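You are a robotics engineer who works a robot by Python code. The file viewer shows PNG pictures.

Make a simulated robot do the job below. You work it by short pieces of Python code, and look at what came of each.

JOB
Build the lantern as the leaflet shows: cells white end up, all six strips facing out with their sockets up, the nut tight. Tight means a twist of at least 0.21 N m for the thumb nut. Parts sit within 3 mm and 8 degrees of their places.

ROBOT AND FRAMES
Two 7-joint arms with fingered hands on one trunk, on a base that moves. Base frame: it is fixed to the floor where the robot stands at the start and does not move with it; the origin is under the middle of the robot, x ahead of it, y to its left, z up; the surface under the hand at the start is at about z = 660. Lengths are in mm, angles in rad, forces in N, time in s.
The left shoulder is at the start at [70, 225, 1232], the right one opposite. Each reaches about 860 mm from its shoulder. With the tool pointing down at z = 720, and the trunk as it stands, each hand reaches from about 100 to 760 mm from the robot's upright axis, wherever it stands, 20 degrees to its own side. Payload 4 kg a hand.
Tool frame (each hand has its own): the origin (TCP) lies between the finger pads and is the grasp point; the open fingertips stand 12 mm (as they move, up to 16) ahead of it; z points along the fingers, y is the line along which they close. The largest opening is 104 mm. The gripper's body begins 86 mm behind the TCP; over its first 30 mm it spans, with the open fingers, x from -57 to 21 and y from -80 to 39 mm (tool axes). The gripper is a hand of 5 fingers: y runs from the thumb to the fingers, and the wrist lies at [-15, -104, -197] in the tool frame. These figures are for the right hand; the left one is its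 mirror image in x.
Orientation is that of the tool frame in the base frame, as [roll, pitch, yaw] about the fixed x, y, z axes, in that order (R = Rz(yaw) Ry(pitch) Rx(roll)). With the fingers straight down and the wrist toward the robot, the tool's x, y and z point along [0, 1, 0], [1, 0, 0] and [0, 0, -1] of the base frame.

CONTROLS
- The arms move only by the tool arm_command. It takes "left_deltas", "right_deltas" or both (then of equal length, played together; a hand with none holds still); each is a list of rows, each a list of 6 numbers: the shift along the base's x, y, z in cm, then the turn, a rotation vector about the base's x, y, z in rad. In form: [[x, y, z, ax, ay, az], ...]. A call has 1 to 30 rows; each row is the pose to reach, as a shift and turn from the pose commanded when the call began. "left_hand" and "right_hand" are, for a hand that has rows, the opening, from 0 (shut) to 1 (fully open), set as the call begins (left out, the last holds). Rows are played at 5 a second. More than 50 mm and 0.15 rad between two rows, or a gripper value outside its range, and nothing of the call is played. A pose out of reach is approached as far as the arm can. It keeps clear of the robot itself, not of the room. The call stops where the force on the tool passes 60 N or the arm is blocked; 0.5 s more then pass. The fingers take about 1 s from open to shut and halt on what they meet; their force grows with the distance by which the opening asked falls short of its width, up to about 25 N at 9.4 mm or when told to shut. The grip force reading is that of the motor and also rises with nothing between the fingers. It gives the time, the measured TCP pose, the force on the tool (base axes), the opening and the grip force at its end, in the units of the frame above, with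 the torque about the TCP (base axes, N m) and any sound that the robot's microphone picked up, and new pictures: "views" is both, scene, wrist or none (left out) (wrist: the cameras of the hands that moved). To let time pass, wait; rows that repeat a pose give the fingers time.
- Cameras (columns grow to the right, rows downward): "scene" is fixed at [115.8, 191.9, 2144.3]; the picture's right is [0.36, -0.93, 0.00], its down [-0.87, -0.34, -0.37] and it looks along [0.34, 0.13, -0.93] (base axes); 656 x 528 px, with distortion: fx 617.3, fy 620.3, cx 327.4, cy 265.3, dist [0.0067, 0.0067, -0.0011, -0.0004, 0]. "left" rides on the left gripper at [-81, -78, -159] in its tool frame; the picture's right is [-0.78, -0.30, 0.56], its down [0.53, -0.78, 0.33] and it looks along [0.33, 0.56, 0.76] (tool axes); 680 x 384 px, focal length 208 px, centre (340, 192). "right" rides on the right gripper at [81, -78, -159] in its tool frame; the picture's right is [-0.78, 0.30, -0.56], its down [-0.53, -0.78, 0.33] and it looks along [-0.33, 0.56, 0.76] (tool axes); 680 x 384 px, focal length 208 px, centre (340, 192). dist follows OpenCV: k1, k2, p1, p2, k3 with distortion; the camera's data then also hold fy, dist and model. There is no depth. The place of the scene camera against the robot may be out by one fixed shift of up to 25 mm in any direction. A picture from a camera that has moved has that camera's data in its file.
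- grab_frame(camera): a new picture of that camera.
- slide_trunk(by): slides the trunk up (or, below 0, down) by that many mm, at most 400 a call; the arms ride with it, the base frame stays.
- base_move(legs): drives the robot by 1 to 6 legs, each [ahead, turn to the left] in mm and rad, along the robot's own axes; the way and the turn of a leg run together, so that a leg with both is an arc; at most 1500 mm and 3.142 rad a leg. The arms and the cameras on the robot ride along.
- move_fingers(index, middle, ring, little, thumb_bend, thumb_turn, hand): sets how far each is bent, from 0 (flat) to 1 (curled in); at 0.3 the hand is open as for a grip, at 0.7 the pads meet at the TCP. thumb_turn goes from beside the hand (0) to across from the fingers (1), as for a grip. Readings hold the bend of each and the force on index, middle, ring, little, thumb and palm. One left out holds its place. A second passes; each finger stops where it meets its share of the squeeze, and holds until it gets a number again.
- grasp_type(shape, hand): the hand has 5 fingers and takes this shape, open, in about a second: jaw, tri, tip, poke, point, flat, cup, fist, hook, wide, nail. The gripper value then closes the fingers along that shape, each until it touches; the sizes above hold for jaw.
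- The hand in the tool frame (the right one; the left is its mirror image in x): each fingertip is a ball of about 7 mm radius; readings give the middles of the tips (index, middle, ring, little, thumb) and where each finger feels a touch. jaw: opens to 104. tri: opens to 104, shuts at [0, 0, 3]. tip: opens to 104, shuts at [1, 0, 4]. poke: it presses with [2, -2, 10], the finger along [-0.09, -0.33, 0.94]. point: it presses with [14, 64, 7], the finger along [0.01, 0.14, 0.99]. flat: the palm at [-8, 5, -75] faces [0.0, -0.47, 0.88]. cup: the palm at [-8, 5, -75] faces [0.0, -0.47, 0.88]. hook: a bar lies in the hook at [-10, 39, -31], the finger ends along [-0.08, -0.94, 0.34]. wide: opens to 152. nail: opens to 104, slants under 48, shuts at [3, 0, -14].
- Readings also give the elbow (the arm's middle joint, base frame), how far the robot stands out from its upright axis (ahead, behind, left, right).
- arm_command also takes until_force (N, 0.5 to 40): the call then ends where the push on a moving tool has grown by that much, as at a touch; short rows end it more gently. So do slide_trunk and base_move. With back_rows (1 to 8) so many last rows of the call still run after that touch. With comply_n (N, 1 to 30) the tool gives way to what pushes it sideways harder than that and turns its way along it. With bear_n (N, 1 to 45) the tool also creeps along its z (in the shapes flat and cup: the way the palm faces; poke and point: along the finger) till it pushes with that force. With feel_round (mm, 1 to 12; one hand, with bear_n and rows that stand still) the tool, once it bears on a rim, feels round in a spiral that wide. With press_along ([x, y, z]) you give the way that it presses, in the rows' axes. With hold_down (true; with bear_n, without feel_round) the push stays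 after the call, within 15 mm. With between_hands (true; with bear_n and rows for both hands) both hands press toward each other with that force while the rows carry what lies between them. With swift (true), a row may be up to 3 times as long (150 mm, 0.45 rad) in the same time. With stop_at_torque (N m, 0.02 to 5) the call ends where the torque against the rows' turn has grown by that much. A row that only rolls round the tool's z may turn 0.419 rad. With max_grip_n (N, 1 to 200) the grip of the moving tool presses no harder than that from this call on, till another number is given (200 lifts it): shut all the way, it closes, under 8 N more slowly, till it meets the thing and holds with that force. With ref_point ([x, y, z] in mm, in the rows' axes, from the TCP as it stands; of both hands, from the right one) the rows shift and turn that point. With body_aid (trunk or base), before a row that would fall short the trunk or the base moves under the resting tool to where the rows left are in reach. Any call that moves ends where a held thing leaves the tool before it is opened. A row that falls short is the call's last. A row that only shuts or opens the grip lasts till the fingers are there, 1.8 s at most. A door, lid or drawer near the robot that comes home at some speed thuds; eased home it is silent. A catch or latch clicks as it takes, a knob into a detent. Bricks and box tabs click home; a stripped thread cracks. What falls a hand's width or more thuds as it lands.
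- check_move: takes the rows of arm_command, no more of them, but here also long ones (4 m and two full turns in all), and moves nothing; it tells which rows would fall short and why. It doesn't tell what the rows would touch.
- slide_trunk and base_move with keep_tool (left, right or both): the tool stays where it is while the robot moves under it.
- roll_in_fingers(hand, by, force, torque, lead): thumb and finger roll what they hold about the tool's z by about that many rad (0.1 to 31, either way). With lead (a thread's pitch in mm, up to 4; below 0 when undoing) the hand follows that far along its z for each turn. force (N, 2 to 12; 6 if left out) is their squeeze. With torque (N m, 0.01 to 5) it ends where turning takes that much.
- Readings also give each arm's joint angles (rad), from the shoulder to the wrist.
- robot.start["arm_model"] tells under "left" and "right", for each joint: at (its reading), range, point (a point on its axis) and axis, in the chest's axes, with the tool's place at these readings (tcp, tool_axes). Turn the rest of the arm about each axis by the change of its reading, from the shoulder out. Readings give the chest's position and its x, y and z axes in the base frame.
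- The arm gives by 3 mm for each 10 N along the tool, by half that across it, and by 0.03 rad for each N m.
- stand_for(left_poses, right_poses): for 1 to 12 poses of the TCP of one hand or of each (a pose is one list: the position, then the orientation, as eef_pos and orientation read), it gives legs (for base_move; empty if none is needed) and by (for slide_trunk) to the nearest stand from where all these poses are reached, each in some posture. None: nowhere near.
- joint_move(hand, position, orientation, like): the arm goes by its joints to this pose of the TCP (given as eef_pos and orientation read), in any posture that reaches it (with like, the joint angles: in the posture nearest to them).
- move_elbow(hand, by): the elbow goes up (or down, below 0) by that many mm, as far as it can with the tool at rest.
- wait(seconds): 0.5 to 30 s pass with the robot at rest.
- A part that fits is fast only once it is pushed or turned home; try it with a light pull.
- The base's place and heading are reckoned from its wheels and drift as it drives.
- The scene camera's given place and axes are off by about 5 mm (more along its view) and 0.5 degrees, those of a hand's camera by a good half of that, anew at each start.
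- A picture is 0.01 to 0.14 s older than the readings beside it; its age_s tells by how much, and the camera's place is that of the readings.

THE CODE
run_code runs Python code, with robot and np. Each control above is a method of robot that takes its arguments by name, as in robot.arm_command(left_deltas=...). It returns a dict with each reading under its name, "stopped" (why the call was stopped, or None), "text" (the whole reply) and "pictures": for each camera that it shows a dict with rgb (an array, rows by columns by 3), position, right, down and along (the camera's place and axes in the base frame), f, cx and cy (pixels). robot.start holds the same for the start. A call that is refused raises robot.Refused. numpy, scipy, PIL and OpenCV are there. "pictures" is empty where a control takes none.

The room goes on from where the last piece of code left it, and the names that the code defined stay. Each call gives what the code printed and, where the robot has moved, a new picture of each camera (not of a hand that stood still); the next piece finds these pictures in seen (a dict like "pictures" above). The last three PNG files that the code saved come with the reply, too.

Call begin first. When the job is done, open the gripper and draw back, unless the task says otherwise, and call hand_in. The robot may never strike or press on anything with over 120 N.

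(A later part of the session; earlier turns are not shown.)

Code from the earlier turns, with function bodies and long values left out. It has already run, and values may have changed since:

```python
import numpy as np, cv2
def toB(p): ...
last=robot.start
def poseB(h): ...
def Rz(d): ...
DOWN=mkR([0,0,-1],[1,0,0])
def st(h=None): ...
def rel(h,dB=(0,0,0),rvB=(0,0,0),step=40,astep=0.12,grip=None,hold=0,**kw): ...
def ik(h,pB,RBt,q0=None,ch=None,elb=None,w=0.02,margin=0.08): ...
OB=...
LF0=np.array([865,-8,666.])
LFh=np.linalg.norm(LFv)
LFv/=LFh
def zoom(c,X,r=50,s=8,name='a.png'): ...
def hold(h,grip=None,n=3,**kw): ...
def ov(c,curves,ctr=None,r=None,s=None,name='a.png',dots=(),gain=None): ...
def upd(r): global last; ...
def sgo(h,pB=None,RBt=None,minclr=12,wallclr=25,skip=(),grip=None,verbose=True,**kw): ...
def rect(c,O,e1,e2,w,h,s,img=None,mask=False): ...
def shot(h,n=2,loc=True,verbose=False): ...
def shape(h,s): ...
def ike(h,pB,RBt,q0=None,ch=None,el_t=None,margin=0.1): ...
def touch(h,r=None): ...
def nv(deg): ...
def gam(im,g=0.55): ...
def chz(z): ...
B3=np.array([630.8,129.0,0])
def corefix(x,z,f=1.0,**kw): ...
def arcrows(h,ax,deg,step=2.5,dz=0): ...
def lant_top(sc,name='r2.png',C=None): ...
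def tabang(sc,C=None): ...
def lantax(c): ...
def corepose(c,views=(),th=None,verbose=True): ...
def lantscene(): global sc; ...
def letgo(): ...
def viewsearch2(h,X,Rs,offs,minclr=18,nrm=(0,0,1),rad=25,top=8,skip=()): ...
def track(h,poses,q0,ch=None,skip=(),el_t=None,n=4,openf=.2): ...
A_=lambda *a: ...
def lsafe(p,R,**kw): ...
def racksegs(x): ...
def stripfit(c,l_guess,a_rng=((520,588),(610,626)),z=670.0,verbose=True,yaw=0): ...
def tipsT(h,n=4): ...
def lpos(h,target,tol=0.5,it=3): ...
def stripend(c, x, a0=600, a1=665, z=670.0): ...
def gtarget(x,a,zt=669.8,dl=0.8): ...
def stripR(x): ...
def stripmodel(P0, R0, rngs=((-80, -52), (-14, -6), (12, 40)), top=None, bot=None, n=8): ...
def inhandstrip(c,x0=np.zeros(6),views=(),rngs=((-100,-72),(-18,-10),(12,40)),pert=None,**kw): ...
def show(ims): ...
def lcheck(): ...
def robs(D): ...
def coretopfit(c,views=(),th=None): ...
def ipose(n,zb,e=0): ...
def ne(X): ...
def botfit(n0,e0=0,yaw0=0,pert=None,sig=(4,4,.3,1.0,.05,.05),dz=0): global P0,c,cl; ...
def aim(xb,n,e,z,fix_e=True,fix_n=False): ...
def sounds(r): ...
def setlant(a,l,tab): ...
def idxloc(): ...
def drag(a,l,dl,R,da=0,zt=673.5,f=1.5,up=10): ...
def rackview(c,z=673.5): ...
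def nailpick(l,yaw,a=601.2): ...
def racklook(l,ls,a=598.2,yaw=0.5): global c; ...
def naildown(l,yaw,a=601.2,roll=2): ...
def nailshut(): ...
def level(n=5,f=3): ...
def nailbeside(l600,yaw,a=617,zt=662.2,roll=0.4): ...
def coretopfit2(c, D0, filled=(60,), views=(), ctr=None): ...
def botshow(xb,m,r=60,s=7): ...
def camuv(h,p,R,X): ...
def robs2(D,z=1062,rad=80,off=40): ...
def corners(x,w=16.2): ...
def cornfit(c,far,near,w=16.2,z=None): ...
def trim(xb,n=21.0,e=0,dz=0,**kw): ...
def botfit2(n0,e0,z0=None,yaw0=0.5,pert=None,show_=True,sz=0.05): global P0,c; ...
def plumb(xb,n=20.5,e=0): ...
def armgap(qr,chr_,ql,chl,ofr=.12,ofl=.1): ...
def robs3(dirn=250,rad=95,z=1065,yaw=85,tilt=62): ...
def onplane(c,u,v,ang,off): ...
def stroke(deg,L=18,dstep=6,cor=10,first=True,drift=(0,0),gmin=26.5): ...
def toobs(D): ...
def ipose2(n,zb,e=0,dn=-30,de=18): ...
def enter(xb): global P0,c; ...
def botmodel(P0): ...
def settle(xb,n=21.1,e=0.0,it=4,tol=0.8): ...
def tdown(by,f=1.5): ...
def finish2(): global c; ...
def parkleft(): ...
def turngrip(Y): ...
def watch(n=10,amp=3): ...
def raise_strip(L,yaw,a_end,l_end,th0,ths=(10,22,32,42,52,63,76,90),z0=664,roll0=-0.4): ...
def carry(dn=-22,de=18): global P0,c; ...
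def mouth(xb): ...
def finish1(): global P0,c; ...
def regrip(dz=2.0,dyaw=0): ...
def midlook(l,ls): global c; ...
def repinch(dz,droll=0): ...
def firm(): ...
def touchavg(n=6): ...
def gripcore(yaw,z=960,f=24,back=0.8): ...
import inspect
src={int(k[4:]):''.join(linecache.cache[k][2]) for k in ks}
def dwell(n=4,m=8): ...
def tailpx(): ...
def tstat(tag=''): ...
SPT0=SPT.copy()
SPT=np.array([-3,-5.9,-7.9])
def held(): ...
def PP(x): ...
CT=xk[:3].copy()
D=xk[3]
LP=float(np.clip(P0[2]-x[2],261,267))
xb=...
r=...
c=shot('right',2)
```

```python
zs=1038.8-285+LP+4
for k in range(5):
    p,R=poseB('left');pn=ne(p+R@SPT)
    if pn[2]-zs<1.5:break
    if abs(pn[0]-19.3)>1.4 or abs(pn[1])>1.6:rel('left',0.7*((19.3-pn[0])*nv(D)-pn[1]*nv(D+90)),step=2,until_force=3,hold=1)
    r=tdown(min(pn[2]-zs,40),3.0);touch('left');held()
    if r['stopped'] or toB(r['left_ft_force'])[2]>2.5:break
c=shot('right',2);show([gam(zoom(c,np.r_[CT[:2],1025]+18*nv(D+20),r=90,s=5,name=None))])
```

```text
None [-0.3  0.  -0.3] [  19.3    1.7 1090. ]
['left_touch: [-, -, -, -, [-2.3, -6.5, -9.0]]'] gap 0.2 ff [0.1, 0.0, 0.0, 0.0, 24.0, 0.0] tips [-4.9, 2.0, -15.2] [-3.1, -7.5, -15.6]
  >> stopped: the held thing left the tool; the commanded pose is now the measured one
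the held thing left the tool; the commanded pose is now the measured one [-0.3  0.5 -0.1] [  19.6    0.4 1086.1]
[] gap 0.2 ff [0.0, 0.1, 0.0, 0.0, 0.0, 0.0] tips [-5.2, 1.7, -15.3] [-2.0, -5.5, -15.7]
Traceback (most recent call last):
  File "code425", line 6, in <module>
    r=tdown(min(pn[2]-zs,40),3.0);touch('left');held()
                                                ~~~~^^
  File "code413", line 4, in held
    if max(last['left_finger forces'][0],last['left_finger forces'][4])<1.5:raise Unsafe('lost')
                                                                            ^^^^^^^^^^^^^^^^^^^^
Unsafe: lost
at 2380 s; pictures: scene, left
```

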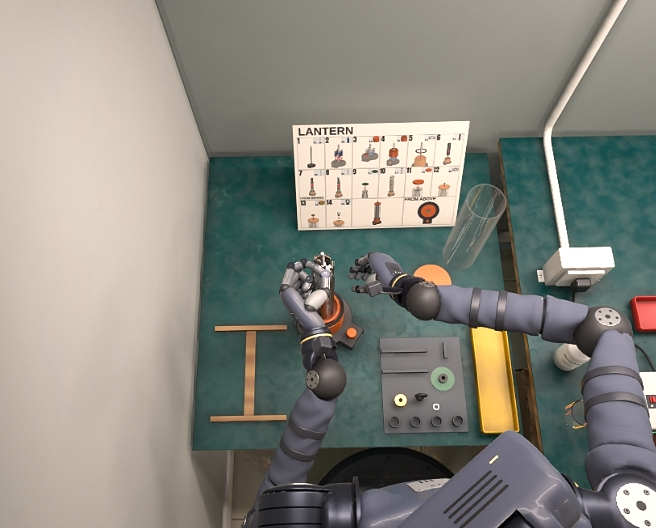

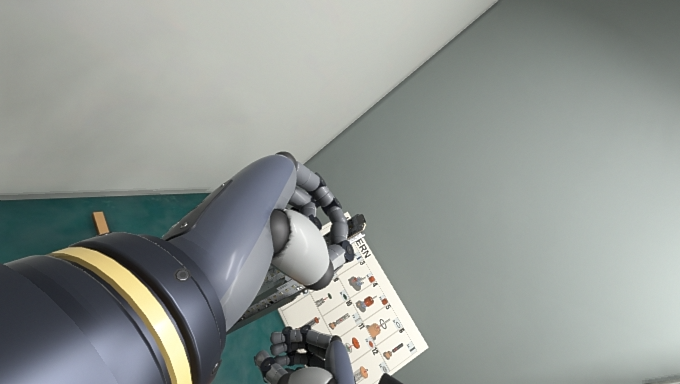

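```python
r=upd(robot.wait(seconds=1));touch('left');sounds(r);st('left')
c=shot('right',2);cl=shot('left',2);p,R=poseB('left')
show([gam(zoom(c,np.r_[CT[:2],1045]+18*nv(D+20),r=90,s=4,name=None)),gam(zoom(cl,p+R@SPT,r=45,s=8,name=None))])
```

```text
[] gap 0.2 ff [0.0, 0.0, 0.1, 0.0, 0.1, 0.0] tips [-5.2, 1.7, -15.3] [-2.2, -5.1, -15.1]
left B [ 611.52  158.96 1082.7 ] z [0.909, -0.415, -0.031] y [0.415, 0.91, -0.006] F [ 0.11 -0.26  0.3 ] T [0.0, 0.0, 0.0] gap 0.2 gf 8.5 ff [0.0, 0.0, 0.1, 0.0, 0.1, 0.0] elb [140.64 263.81 928.4 ] q [-0.1, 0.24, -0.3, 2.31, -0.73, -0.86, 2.33]
at 2382 s; pictures: scene, p2.png
```

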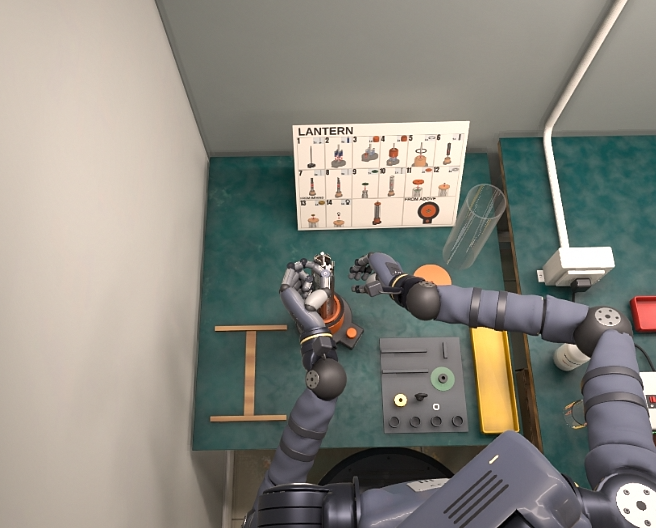

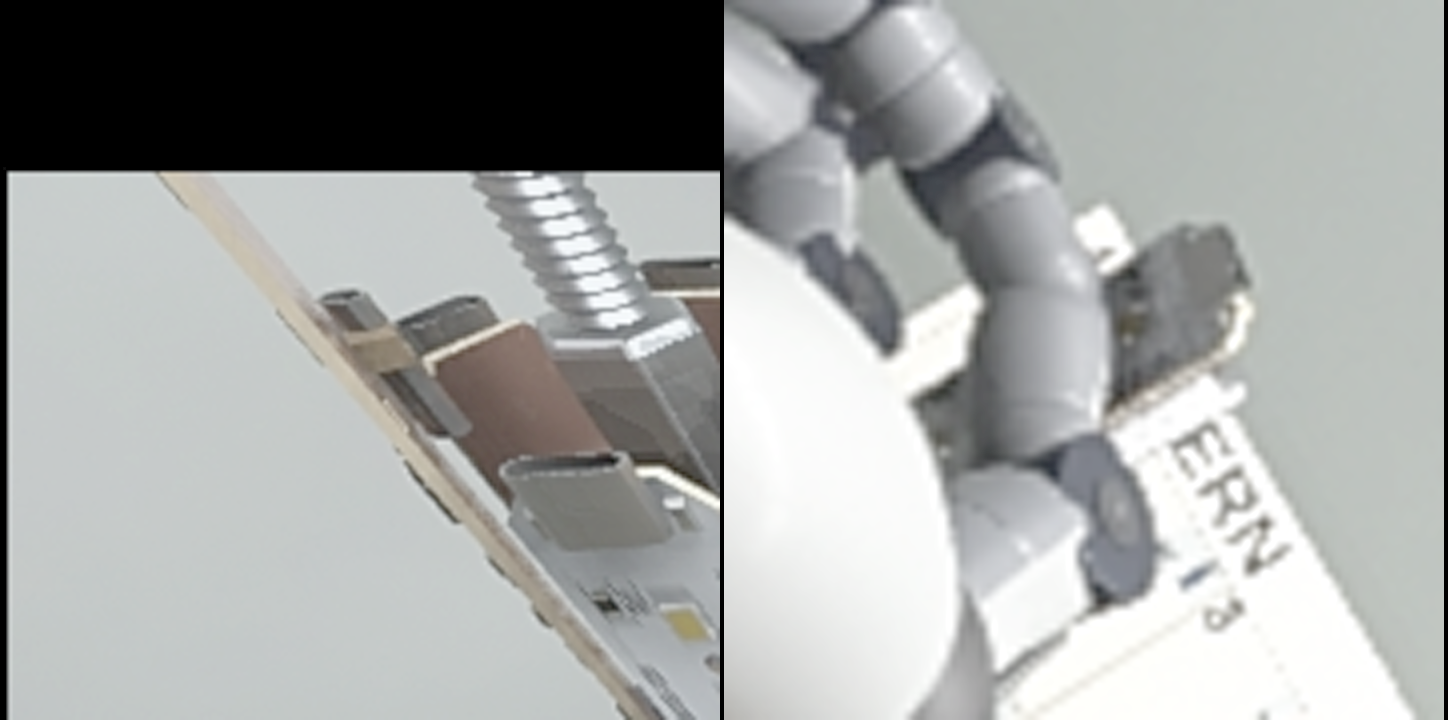

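```python
for k in range(4):
    r=rel('left',-0.8*nv(D),step=0.8,hold=2);p,R=poseB('left');print(ne(p+R@SPT),toB(r['left_ft_force']).round(1));touch('left')
    if max(r['left_finger forces'][0],r['left_finger forces'][4])>0.5:break
c=shot('right',2);cl=shot('left',2);p,R=poseB('left')
show([gam(zoom(c,np.r_[CT[:2],1045]+18*nv(D+20),r=90,s=4,name=None)),gam(zoom(cl,p+R@SPT,r=45,s=8,name=None))])
```

```text
[  19.3    0.6 1086. ] [-1.9  1.   0.3]
[] gap 0.2 ff [0.0, 0.0, 0.0, 0.0, 0.1, 0.0] tips [-5.2, 1.7, -15.3] [-2.0, -4.6, -15.8]
[  19.3    0.6 1086. ] [-1.2  1.8 -0.2]
[] gap 0.2 ff [0.0, 0.0, 0.1, 0.0, 0.0, 0.1] tips [-5.2, 1.7, -15.3] [-2.0, -4.6, -15.8]
[  17.3   -0.6 1086. ] [-2.7  1.2  0.1]
[] gap 0.2 ff [0.0, 0.1, 0.1, 0.1, 0.0, 0.0] tips [-5.2, 1.7, -15.3] [-2.0, -4.6, -15.8]
[  18.4   -0.3 1087.1] [-2.   1.6 -0.3]
[] gap 0.2 ff [0.0, 0.0, 0.0, 0.0, 0.0, 0.0] tips [-5.2, 1.7, -15.3] [-2.0, -4.6, -15.8]
at 2385 s; pictures: scene, p3.png
```

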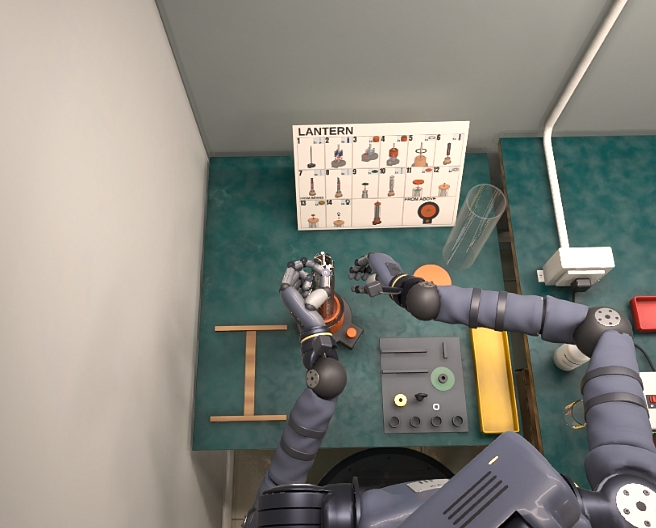

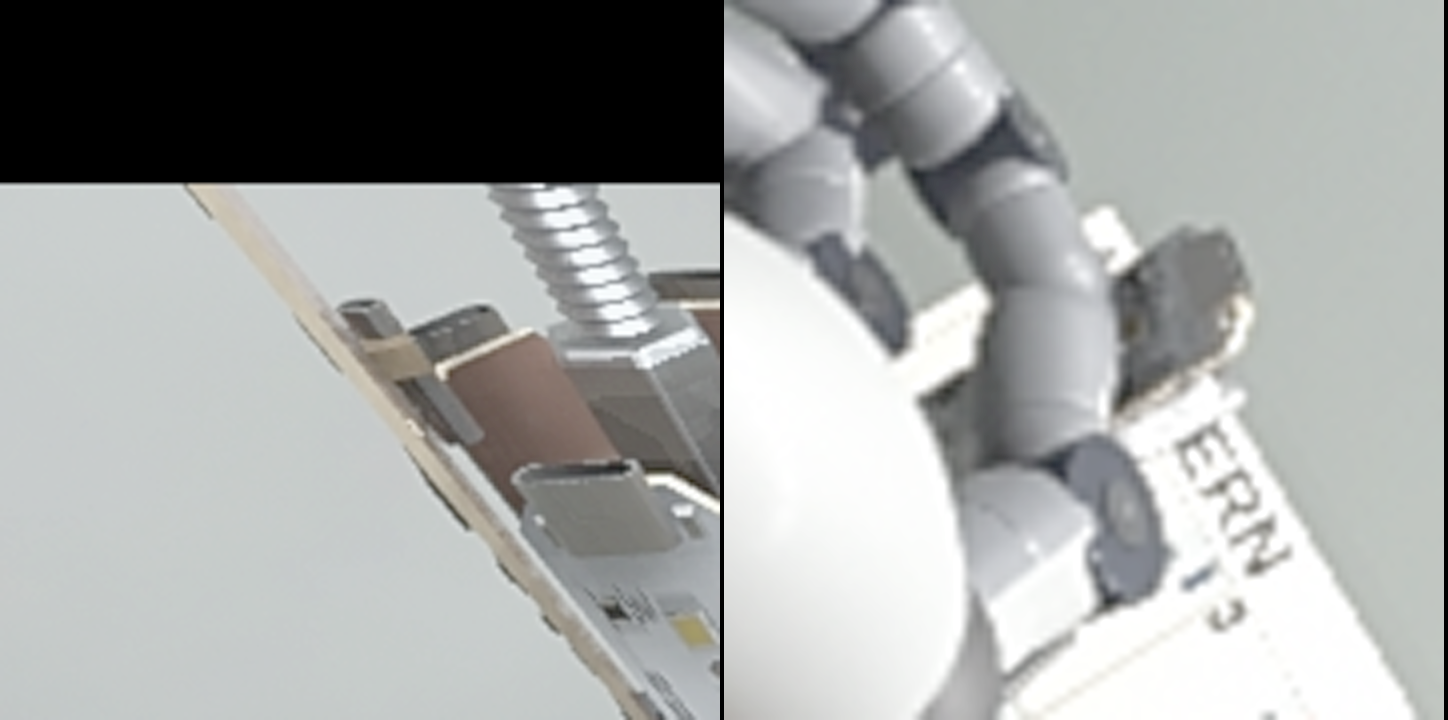

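```python
r=rel('left',0.8*nv(D),step=0.8,hold=2);p,R=poseB('left');print(ne(p+R@SPT),toB(r['left_mean force']).round(1))
r=tdown(10,3.0);touch('left')
c=shot('right',2);cl=shot('left',2);p,R=poseB('left')
show([gam(zoom(c,np.r_[CT[:2],1045]+18*nv(D+20),r=90,s=4,name=None)),gam(zoom(cl,p+R@SPT,r=45,s=8,name=None))])
```

```text
[  18.2   -0.4 1087.1] [-3.   1.9  0. ]
None [-3.6  1.7  0. ] [  17.7    0.6 1076.3]
[] gap 0.2 ff [0.0, 0.1, 0.0, 0.0, 0.0, 0.0] tips [-5.2, 1.7, -15.3] [-2.0, -4.6, -15.8]
at 2389 s; pictures: scene, left, p4.png
```

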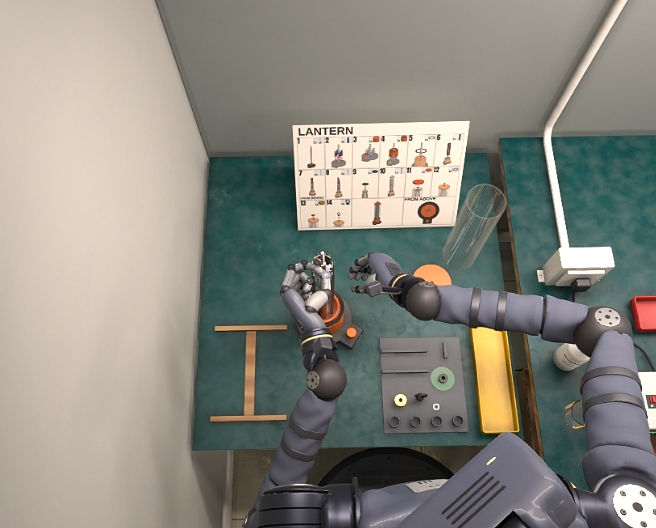

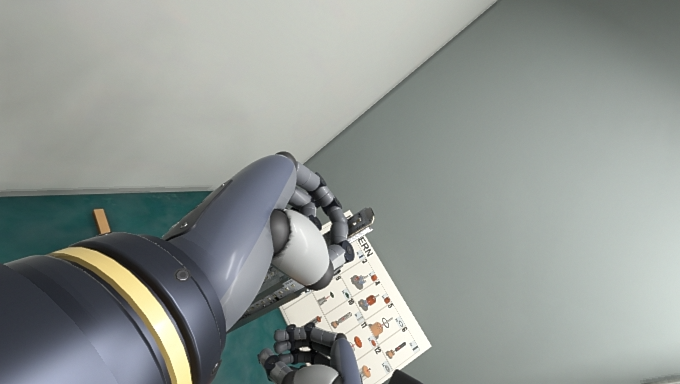

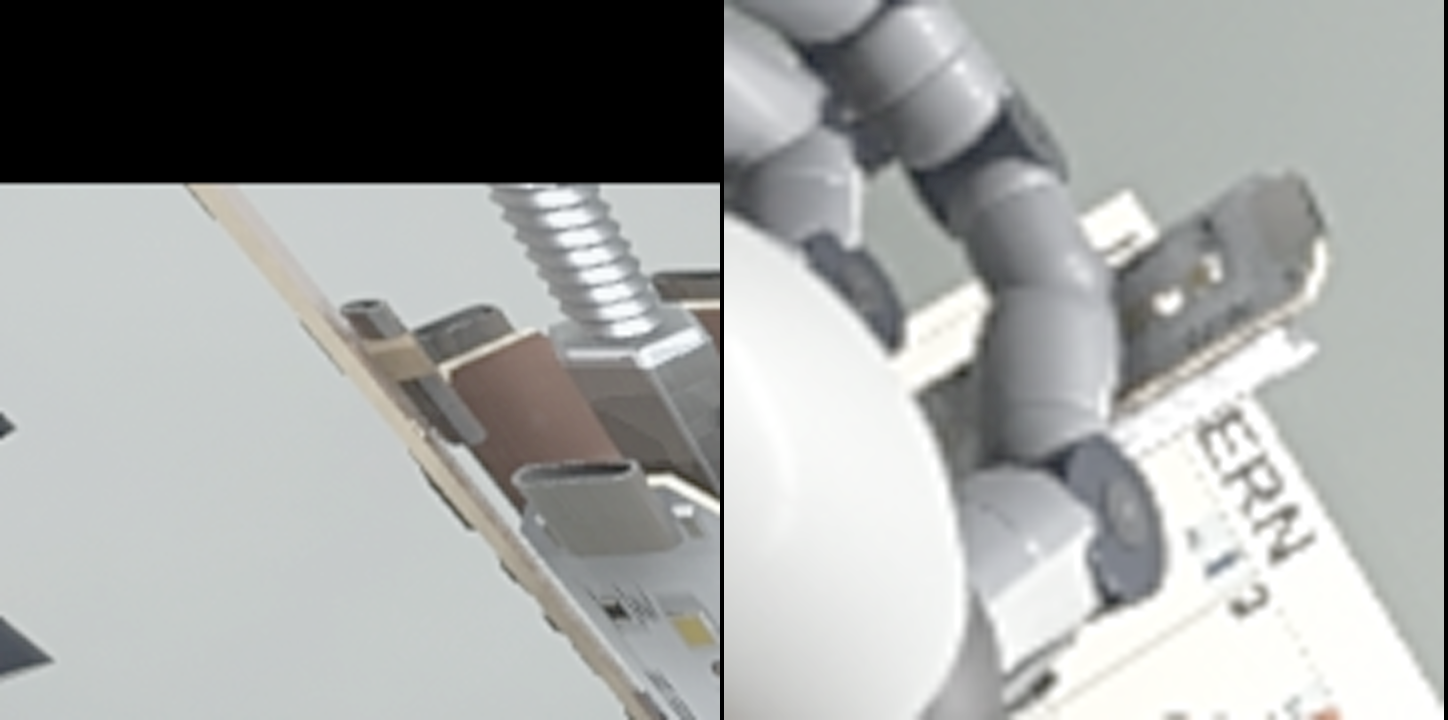

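```python
r=rel('left',0.8*nv(D),step=0.8,hold=3);p,R=poseB('left');print(ne(p+R@SPT),toB(r['left_mean force']).round(1))
r=tdown(-16,3.0)
ims=[]
for k in range(5):
    r=rel('left',0.6*nv(D),step=0.6,hold=4);p,R=poseB('left');F=toB(r['left_mean force']);print(ne(p+R@SPT),F.round(1),(F@nv(D)).round(2));sounds(r)
    if F@nv(D)<0.35:break
c=shot('right',2);cl=shot('left',2);p,R=poseB('left')
show([gam(zoom(c,np.r_[CT[:2],1045]+18*nv(D+20),r=90,s=4,name=None)),gam(zoom(cl,p+R@SPT,r=45,s=8,name=None))])
```

```text
[  17.4    0.4 1075. ] [-2.2  0.9  0.3]
None [-2.5  1.1 -0.4] [  18.7    0.  1091.2]
[  18.7    0.1 1091.2] [-0.8  0.2 -0.2] 0.82
[  18.7    0.1 1091.2] [-0.7  0.5  0.1] 0.85
[  19.8   -1.1 1092.8] [-0.3  0.2 -0. ] 0.38
[  20.1    1.1 1091.2] [ 0.1  0.  -0.2] -0.04
at 2404 s; pictures: scene, left, p5.png
```

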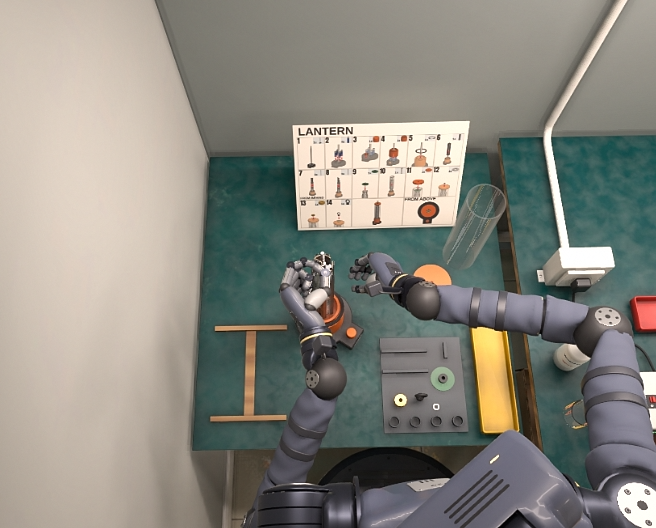

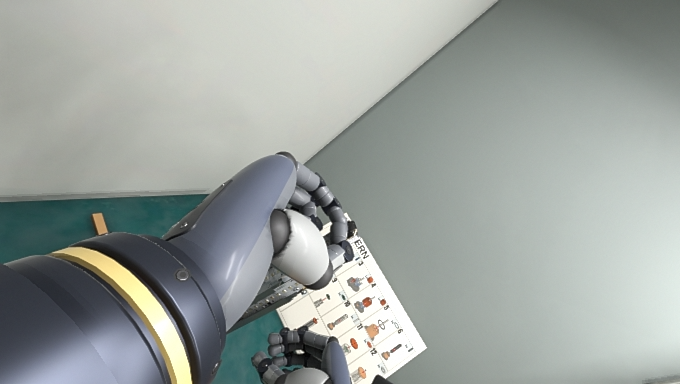

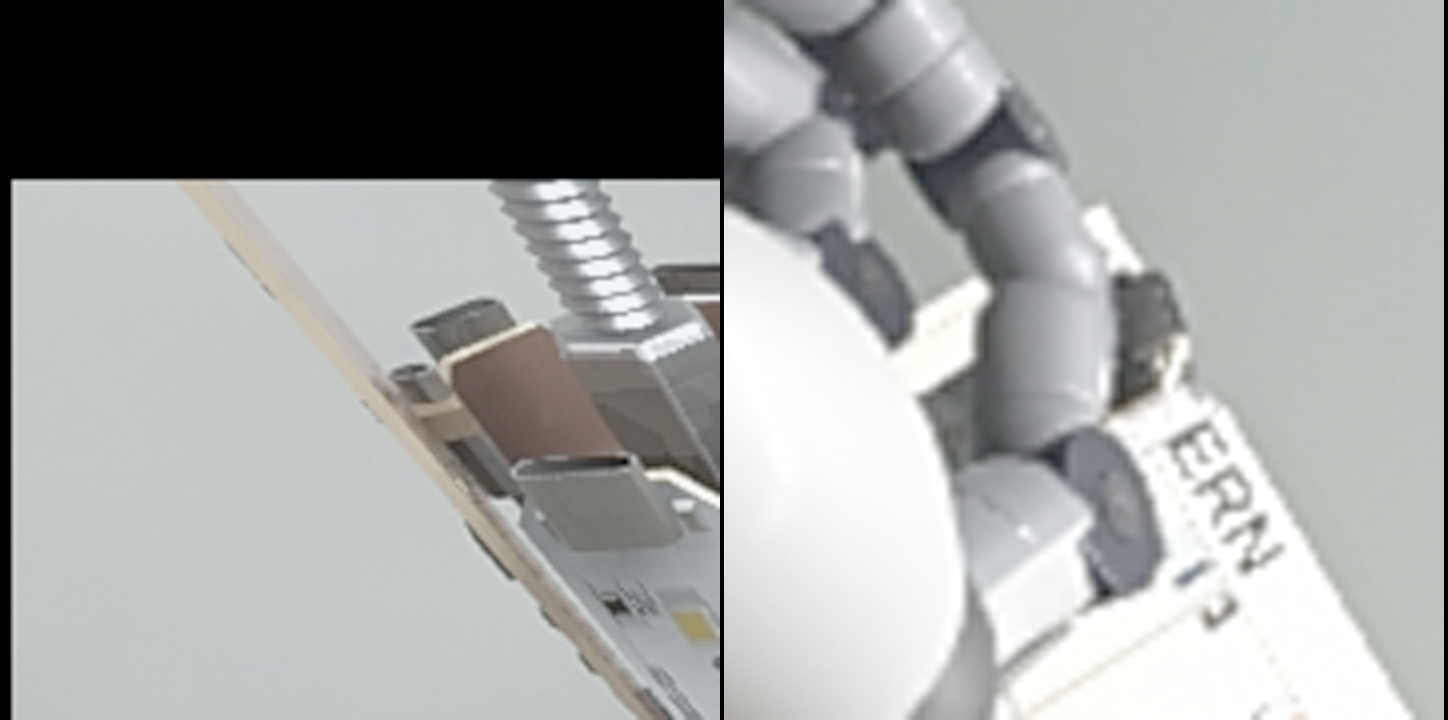

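```python
ims=[]
for by in(20,22,21,4):
    r=tdown(by,2.5);touch('left')
    cl=shot('left',1);p,R=poseB('left');ims.append(gam(zoom(cl,p+R@SPT,r=35,s=4,name=None)))
    if r['stopped']:break
c=shot('right',2);show(ims)
show([gam(zoom(c,np.r_[CT[:2],1025]+18*nv(D+20),r=90,s=5,name=None))])
```

```text
None [-0.5 -0.6 -0.5] [  19.5   -0.9 1072.9]
[] gap 0.2 ff [0.1, 0.0, 0.0, 0.0, 0.1, 0.0] tips [-4.0, 3.3, -15.5] [-2.2, -5.1, -15.9]
None [-0.2 -0.3 -0.5] [  20.8    0.4 1050.5]
[] gap 0.2 ff [0.1, 0.0, 0.0, 0.0, 0.0, 0.0] tips [-5.3, 1.9, -15.5] [-2.2, -5.7, -14.8]
None [ 0.4  0.2 -0.6] [  20.    -0.4 1029.2]
[] gap 0.2 ff [0.0, 0.0, 0.1, 0.1, 0.1, 0.0] tips [-4.7, 1.7, -13.8] [-2.2, -5.7, -14.8]
None [-0.1 -0.4 -0.3] [  19.2    0.1 1025.7]
[] gap 0.2 ff [0.0, 0.0, 0.0, 0.0, 0.0, 0.0] tips [-4.9, 0.9, -15.6] [-2.8, -5.3, -14.9]
at 2415 s; pictures: scene, left, p6.png, p0.png
```

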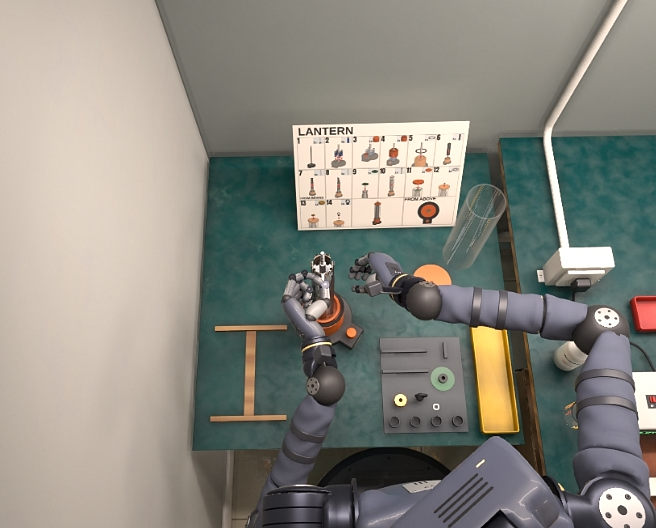

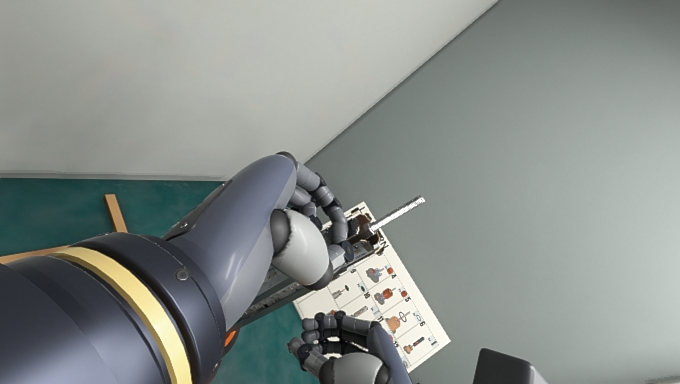

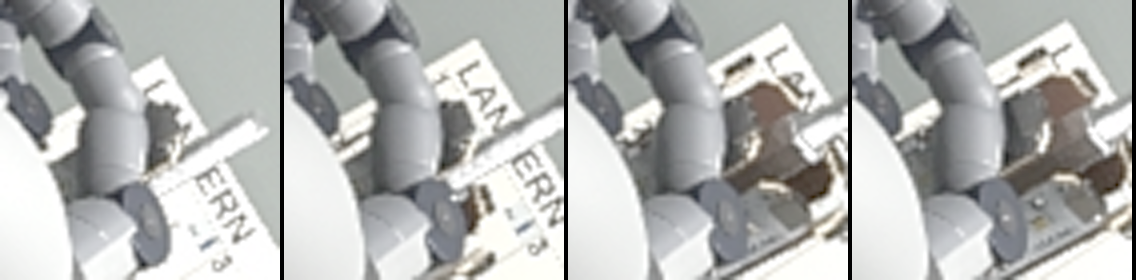

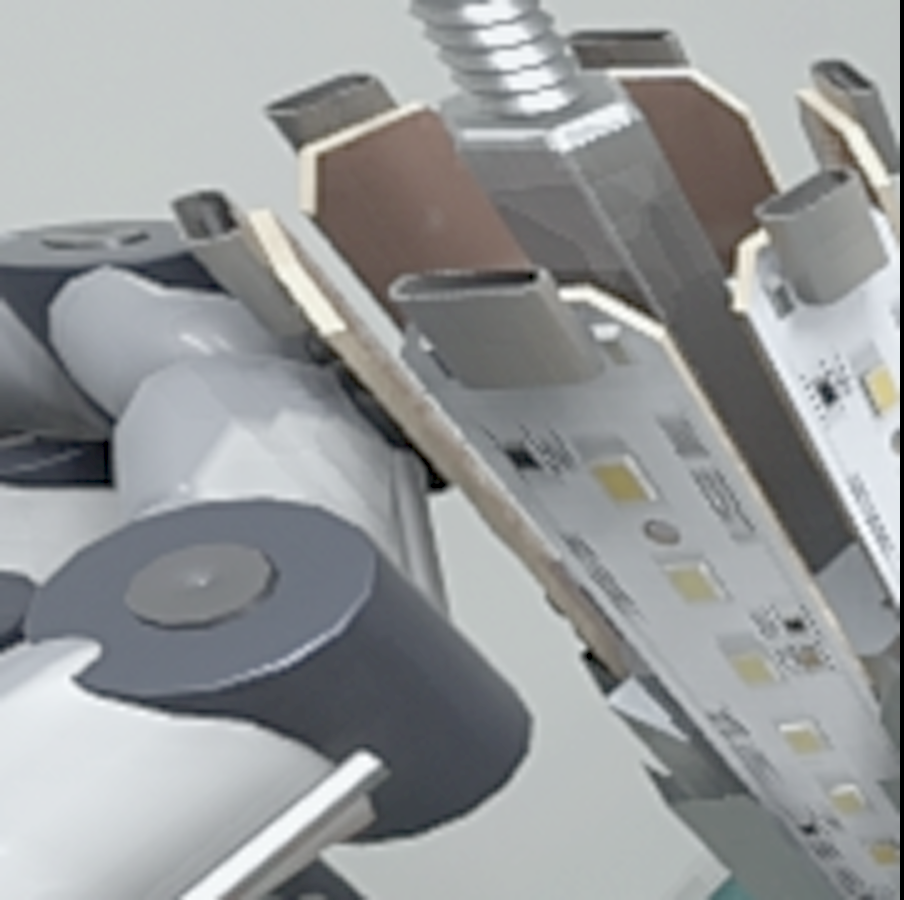

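```python
r=rel('left',8*nv(D),step=1.5,until_force=2,hold=1);print(r['stopped']);touch('left');sounds(r)
r=rel('left',45*nv(D),step=10,until_force=3);print(r['stopped'])
SPT=SPT0.copy()
c=shot('right',3)
def stripcv(CT=None,D_=None):
    cv=[]
    for o in range(0,360,60):
        n_,e_=nv(D+o),nv(D+o+90);C=np.r_[B3[:2],0]+19.7*n_
        cv.append(np.array([C+s*e_+[0,0,z] for s,z in((-8.1,1015),(-8.1,1034),(-5,1037.4),(5,1037.4),(8.1,1034),(8.1,1015))]))
    return cv
show([ov(c,stripcv(),ctr=np.r_[CT[:2],1025]+6*nv(D+50),r=90,s=5,name=None,gain=0.7)])
```

```text
None
[] gap 0.2 ff [0.0, 0.0, 0.1, 0.0, 0.0, 0.0] tips [-4.9, 0.9, -15.6] [-2.8, -5.3, -14.9]
None
at 2423 s; pictures: scene, left, p1.png
```

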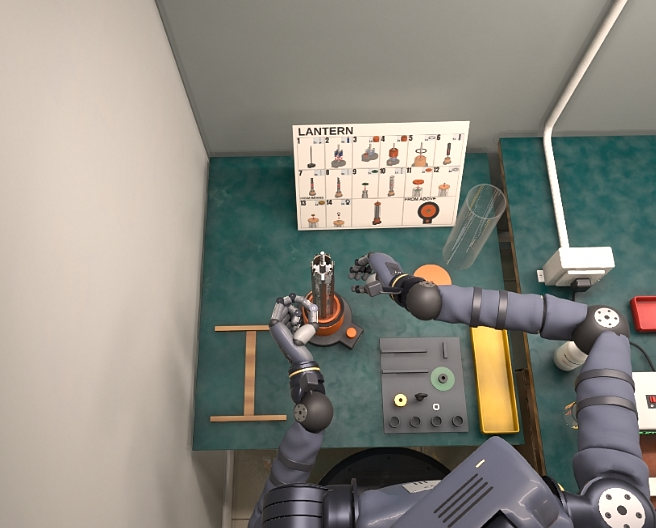

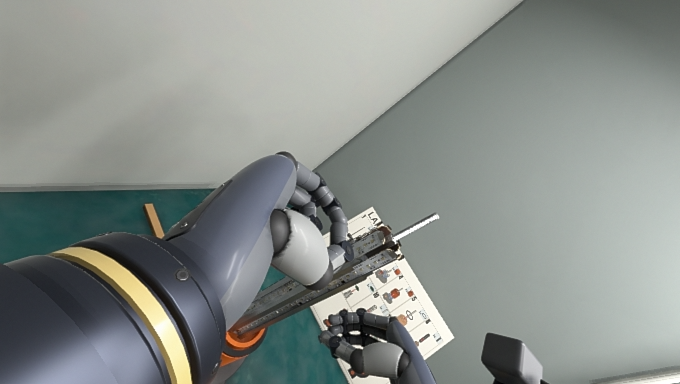

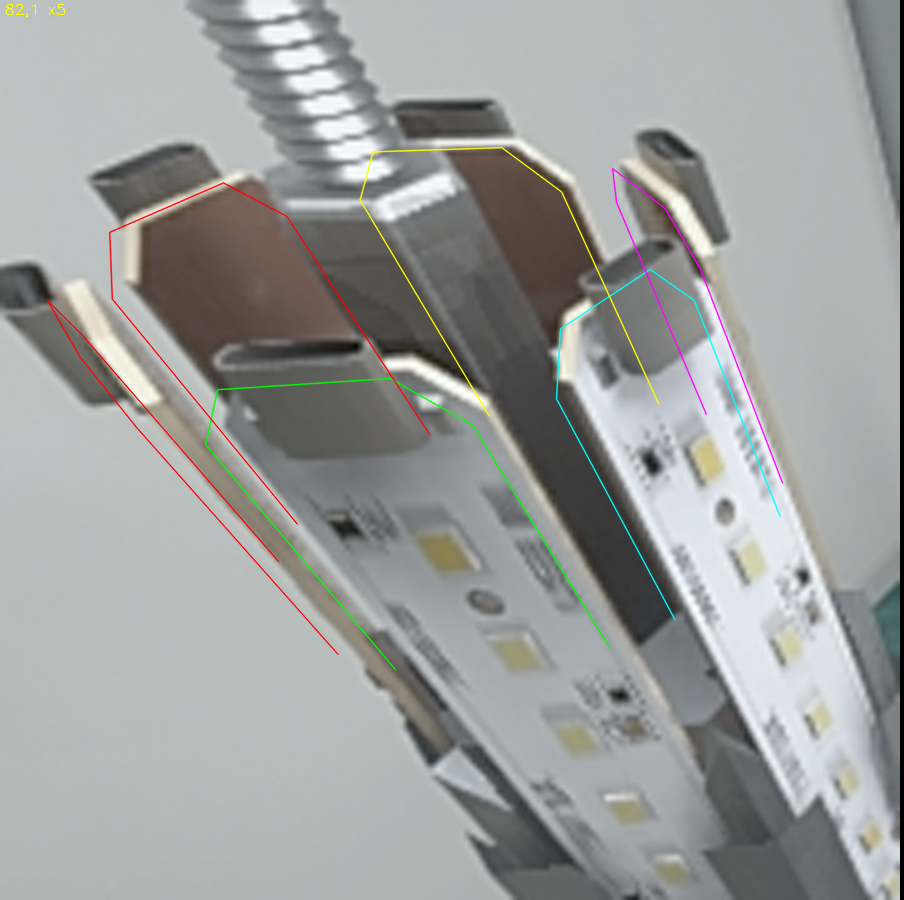

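```python
for k in(18,20,22,23):print('#--',k);print(src[k][:1500])
print(OB)
hold('left',0.22,n=3,max_grip_n=200);parkleft();print(lcheck())
```

```text
#-- 18

                print(round(sc,2),t.round(),'z',R[:,2],'y',R[:,1],'dz',dz,'q',q,'elb',el.round(),clear(h,q,ch,openf));res.ap
#-- 20

t0=time.time()
V1=viewsearch('right',np.array([leafpt(c_,r_) for c_,r_ in [(1,0),(2,0),(3,0),(2,1)]]),N=200000,dist=(110,200));print(time.time()-t0)
V2=viewsearch('right',np.array([leafpt(c_,r_) for c_,r_ in [(2,1),(3,1),(4,1),(4,0),(2.5,2)]]),N=200000,dist=(110,200));print(time.time()-t0)

#-- 22

#-- 23

Rv2=Ry(-30)@Rz(10)@DOWN
pathchk('right',[860,-110,790],Rv2,openf=0.1)
go('right',[870,-120,860],Rv2);go('right',[860,-110,790],Rv2);st('right')
c=snapn('right');leafimg(c,'a.png');cleaf2=c

{'table': <function <lambda> at 0x7ff94b3d1bc0>, 'wall': <function <lambda> at 0x7ff94af69800>, 'back': <function <lambda> at 0x7ff94b3d19e0>, 'leaf': <function sd_leaf at 0x7ff94b3d1c60>, 'bench2': <function <lambda> at 0x7ff94b3d1a80>, 'bottle': <function <lambda> at 0x7ff94af6a840>, 'jbox': <function <lambda> at 0x7ff94b3d1300>, 'psu': <function <lambda> at 0x7ff94b3d2020>, 'tray': <function <lambda> at 0x7ff94b3d1f80>, 'tube': <function <lambda> at 0x7ff94b3e60c0>, 'strips': <function <lambda> at 0x7ff94b3d2480>, 'cap': <function <lambda> at 0x7ff94b3d2520>, 'rod': <function setlant.<locals>.<lambda> at 0x7ff94af685e0>, 'base': <function setlant.<locals>.<lambda> at 0x7ff94ae61b20>, 'btn': <function setlant.<locals>.<lambda> at 0x7ff94ae61120>, 'lant': <function setlant.<locals>.<lambda> at 0x7ff94ae60d60>, 'core': <function setlant.<locals>.<lambda> at 0x7ff94ae62200>}
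left [570.2 341.3 850.9] elb [123. 263. 867.] plan [122. 250. 865.] [(27, 'core', 34, 0.1), (48, 'rod', 34, 0.1)]
[122.98 263.2  867.2 ]
at 2428 s; pictures: scene, left
```

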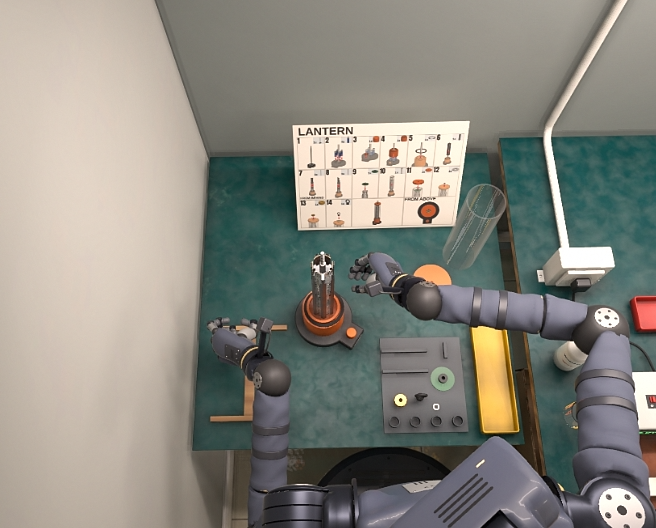

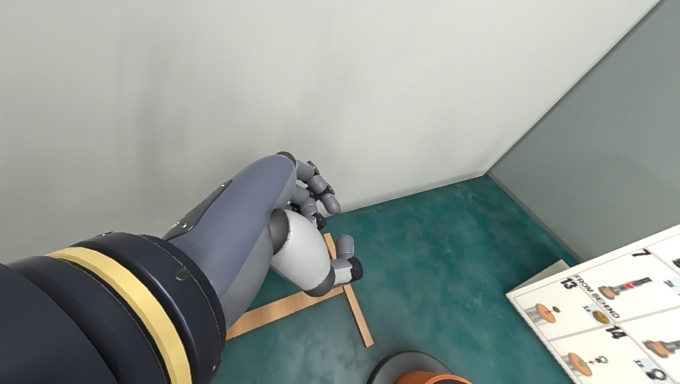

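```python
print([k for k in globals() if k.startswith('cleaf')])
for k in [k for k in globals() if k.startswith('cleaf')]:
    cc=globals()[k];im=rect(cc,LF0+LFv*LFh+[0,215,0]-LFv*125,[0,-1,0],-LFv,430,175,3.6);show([im])
```

```text
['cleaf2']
at 2428 s; pictures: p2.png
```

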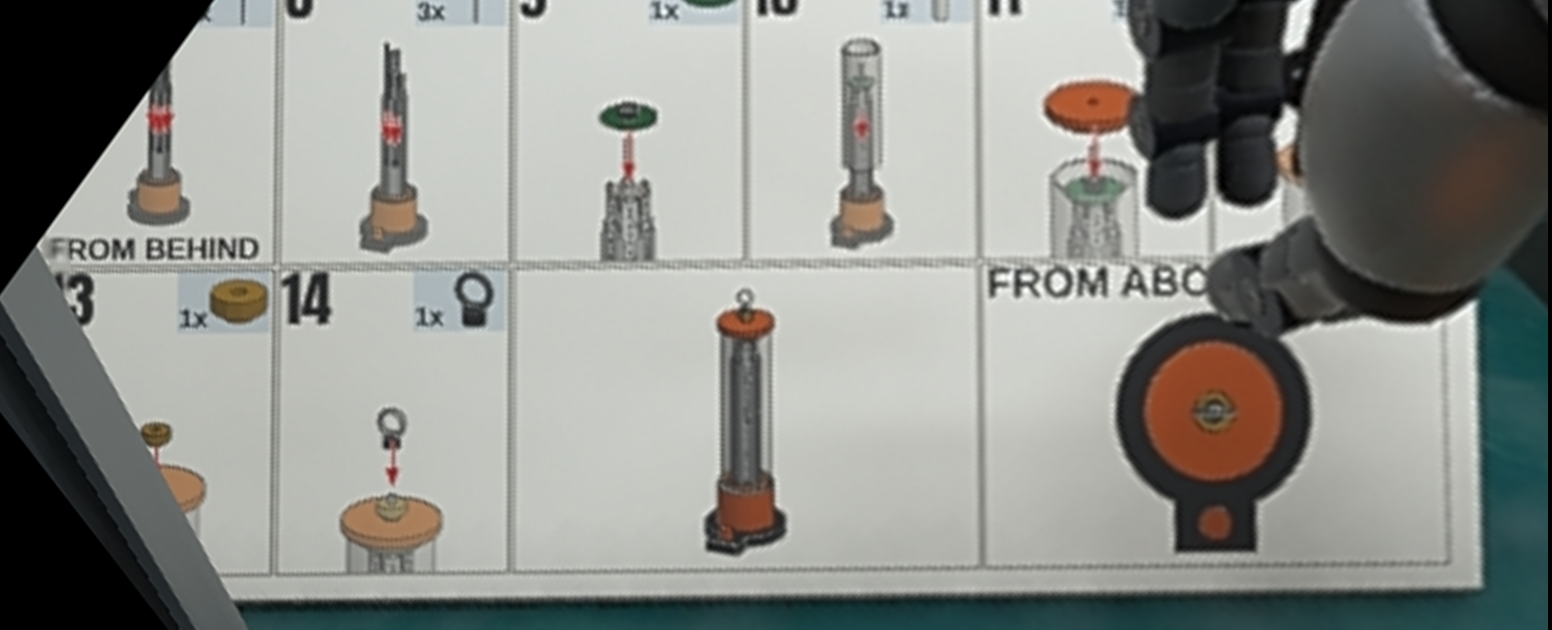

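```python
print(last['chest position'],DOWN)
for k in sorted(src):
    for nm in('ik','ike','fine','lpos','lview','chz','clear','plan'):
        pass
for cz in(1300,1370,1440):
  for yaw in(20,40,60,80,100):
    R=Rz(yaw)@DOWN;o=[]
    for z in(1056,1115):
        q,e,el=ike('right',A_(CT[0],CT[1],z),R,ch=chz(cz)) if 'ch' in inspect.signature(ike).parameters else ik('right',A_(CT[0],CT[1],z),R,ch=chz(cz))[:3]
        o.append((round(e,1),q.round(2).tolist(),el.round().tolist()))
    print(cz,yaw,o)
```

```text
[88.3, -0.8, 1188.7] [[-0.  1.  0.]
 [ 1.  0.  0.]
 [ 0.  0. -1.]]
1300 20 [(np.float64(0.0), [0.89, -0.3, -0.9, 1.36, 0.16, -1.6, 0.66], [400.0, -149.0, 1114.0]), (np.float64(0.0), [1.04, -0.3, -0.9, 1.37, 0.28, -1.69, 0.71], [425.0, -149.0, 1154.0])]
1300 40 [(np.float64(0.0), [0.86, -0.28, -0.8, 1.38, 0.32, -1.5, 0.27], [397.0, -158.0, 1106.0]), (np.float64(0.0), [0.98, -0.3, -0.76, 1.39, 0.38, -1.61, 0.3], [416.0, -151.0, 1138.0])]
1300 60 [(np.float64(0.0), [0.89, -0.26, -0.73, 1.31, 0.55, -1.46, -0.12], [404.0, -163.0, 1112.0]), (np.float64(0.0), [0.98, -0.3, -0.67, 1.32, 0.57, -1.57, -0.09], [418.0, -152.0, 1141.0])]
1300 80 [(np.float64(0.0), [0.95, -0.28, -0.66, 1.16, 0.77, -1.48, -0.52], [414.0, -159.0, 1130.0]), (np.float64(0.0), [1.05, -0.3, -0.63, 1.17, 0.8, -1.57, -0.46], [429.0, -153.0, 1160.0])]
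1300 100 [(np.float64(0.1), [1.12, -0.25, -0.81, 0.92, -1.99, 1.46, 2.28], [441.0, -166.0, 1175.0]), (np.float64(0.0), [1.18, -0.3, -0.68, 0.93, 1.08, -1.59, -0.82], [445.0, -152.0, 1197.0])]
1370 20 [(np.float64(0.0), [0.74, -0.3, -0.89, 1.3, 0.04, -1.45, 0.63], [369.0, -149.0, 1149.0]), (np.float64(0.0), [0.86, -0.3, -0.9, 1.36, 0.14, -1.58, 0.66], [395.0, -149.0, 1178.0])]
1370 40 [(np.float64(0.0), [0.7, -0.3, -0.75, 1.32, 0.19, -1.37, 0.17], [361.0, -151.0, 1141.0]), (np.float64(0.0), [0.81, -0.3, -0.76, 1.37, 0.27, -1.49, 0.23], [386.0, -151.0, 1166.0])]
1370 60 [(np.float64(0.0), [0.73, -0.3, -0.66, 1.24, 0.42, -1.35, -0.25], [369.0, -152.0, 1148.0]), (np.float64(0.0), [0.83, -0.3, -0.67, 1.3, 0.48, -1.47, -0.18], [391.0, -152.0, 1172.0])]
1370 80 [(np.float64(0.1), [0.84, -0.28, -0.67, 1.09, 0.72, -1.37, -0.61], [394.0, -159.0, 1172.0]), (np.float64(0.0), [0.91, -0.3, -0.63, 1.15, 0.72, -1.48, -0.55], [407.0, -153.0, 1192.0])]
1370 100 [(np.float64(0.0), [0.98, -0.3, -0.71, 0.84, 0.98, -1.41, -1.0], [418.0, -152.0, 1210.0]), (np.float64(0.0), [1.06, -0.3, -0.68, 0.91, -2.14, 1.51, 2.23], [429.0, -152.0, 1230.0])]
1440 20 [(np.float64(0.0), [0.64, -0.3, -0.89, 1.19, -0.04, -1.28, 0.62], [346.0, -149.0, 1198.0]), (np.float64(0.0), [0.72, -0.3, -0.89, 1.29, 0.03, -1.43, 0.62], [365.0, -149.0, 1215.0])]
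1440 40 [(np.float64(0.0), [0.6, -0.3, -0.75, 1.2, 0.13, -1.19, 0.13], [338.0, -150.0, 1192.0]), (np.float64(0.0), [0.68, -0.3, -0.75, 1.3, 0.18, -1.34, 0.16], [357.0, -151.0, 1207.0])]
1440 60 [(np.float64(0.0), [0.64, -0.3, -0.66, 1.13, 0.39, -1.19, -0.33], [350.0, -152.0, 1200.0]), (np.float64(0.0), [0.71, -0.3, -0.66, 1.23, 0.41, -1.33, -0.26], [366.0, -152.0, 1214.0])]
1440 80 [(np.float64(0.0), [0.76, -0.3, -0.64, 0.96, 0.67, -1.23, -0.74], [376.0, -152.0, 1224.0]), (np.float64(0.0), [0.81, -0.3, -0.63, 1.07, 0.67, -1.36, -0.65], [387.0, -153.0, 1236.0])]
1440 100 [(np.float64(0.1), [0.97, -0.3, -0.83, 0.66, 1.09, -1.24, -1.12], [413.0, -150.0, 1274.0]), (np.float64(0.1), [0.98, -0.3, -0.72, 0.82, 0.99, -1.39, -1.02], [416.0, -151.0, 1278.0])]
at 2428 s; pictures: none, as the robot has not moved
```

```python
OB.pop('strips',None)
p,R=poseB('right')
sgo('right',A_(600,-20,900),R,minclr=15)
RD=Rz(45)@DOWN
sgo('right',A_(480,-110,850),RD,minclr=15);st('right')
shape('right','tri');hold('right',0.36,n=4,max_grip_n=8);touch('right');print(last['right_fingertips'])
sgo('right',A_(445,-150,735),RD,minclr=10);st('right')
c=shot('right',3)
show([gam(rect(c,A_(530,10,669),A_(0,-1,0),A_(-1,0,0),210,170,4.5))])
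```

```text
right [599.8 -19.1 899.8] elb [ 420. -440. 1108.] [(127, 'core', 6), (140, 'tube', 41)]
right [ 479.3 -112.1  851.3] elb [ 394. -484. 1166.] [(180, 'table', 13), (180, 'tray', 34)]
right B [ 479.34 -112.12  851.3 ] z [-0.0, -0.006, -1.0] y [0.706, 0.708, -0.005] F [-0.8 -0.1  0. ] T [0.01, 0.02, 0.0] gap 13.7 gf 0.1 ff [0.0, 0.0, 0.1, 0.0, 0.0, 0.0] elb [ 394.15 -484.13 1165.9 ] q [1.51, 0.79, -2.05, 2.26, 0.58, -0.81, 1.1]
[] gap 36.6 ff [0.1, 0.0, 0.0, 0.0, 0.1, 0.0] tips [8.7, 26.2, 4.6] [-0.2, -26.6, 2.7]
[[8.7, 26.2, 4.6], [-8.7, 25.0, 3.9], [-25.2, -6.8, -55.3], [-36.8, -7.9, -61.7], [-0.2, -26.6, 2.7]]
right [ 446.3 -150.5  735.9] elb [ 351. -499. 1090.] [(57, 'tray', 34), (64, 'table', 13)]
right B [ 446.31 -150.53  735.9 ] z [0.002, 0.003, -1.0] y [0.707, 0.708, 0.004] F [ 1.63 -0.24  0.2 ] T [0.0, 0.03, -0.01] gap 36.6 gf 0.1 ff [0.0, 0.0, 0.0, 0.1, 0.0, 0.0] elb [ 351.1  -498.83 1089.6 ] q [1.16, 0.87, -2.08, 2.13, 0.14, -0.69, 1.18]
at 2436 s; pictures: scene, right, p3.png
```

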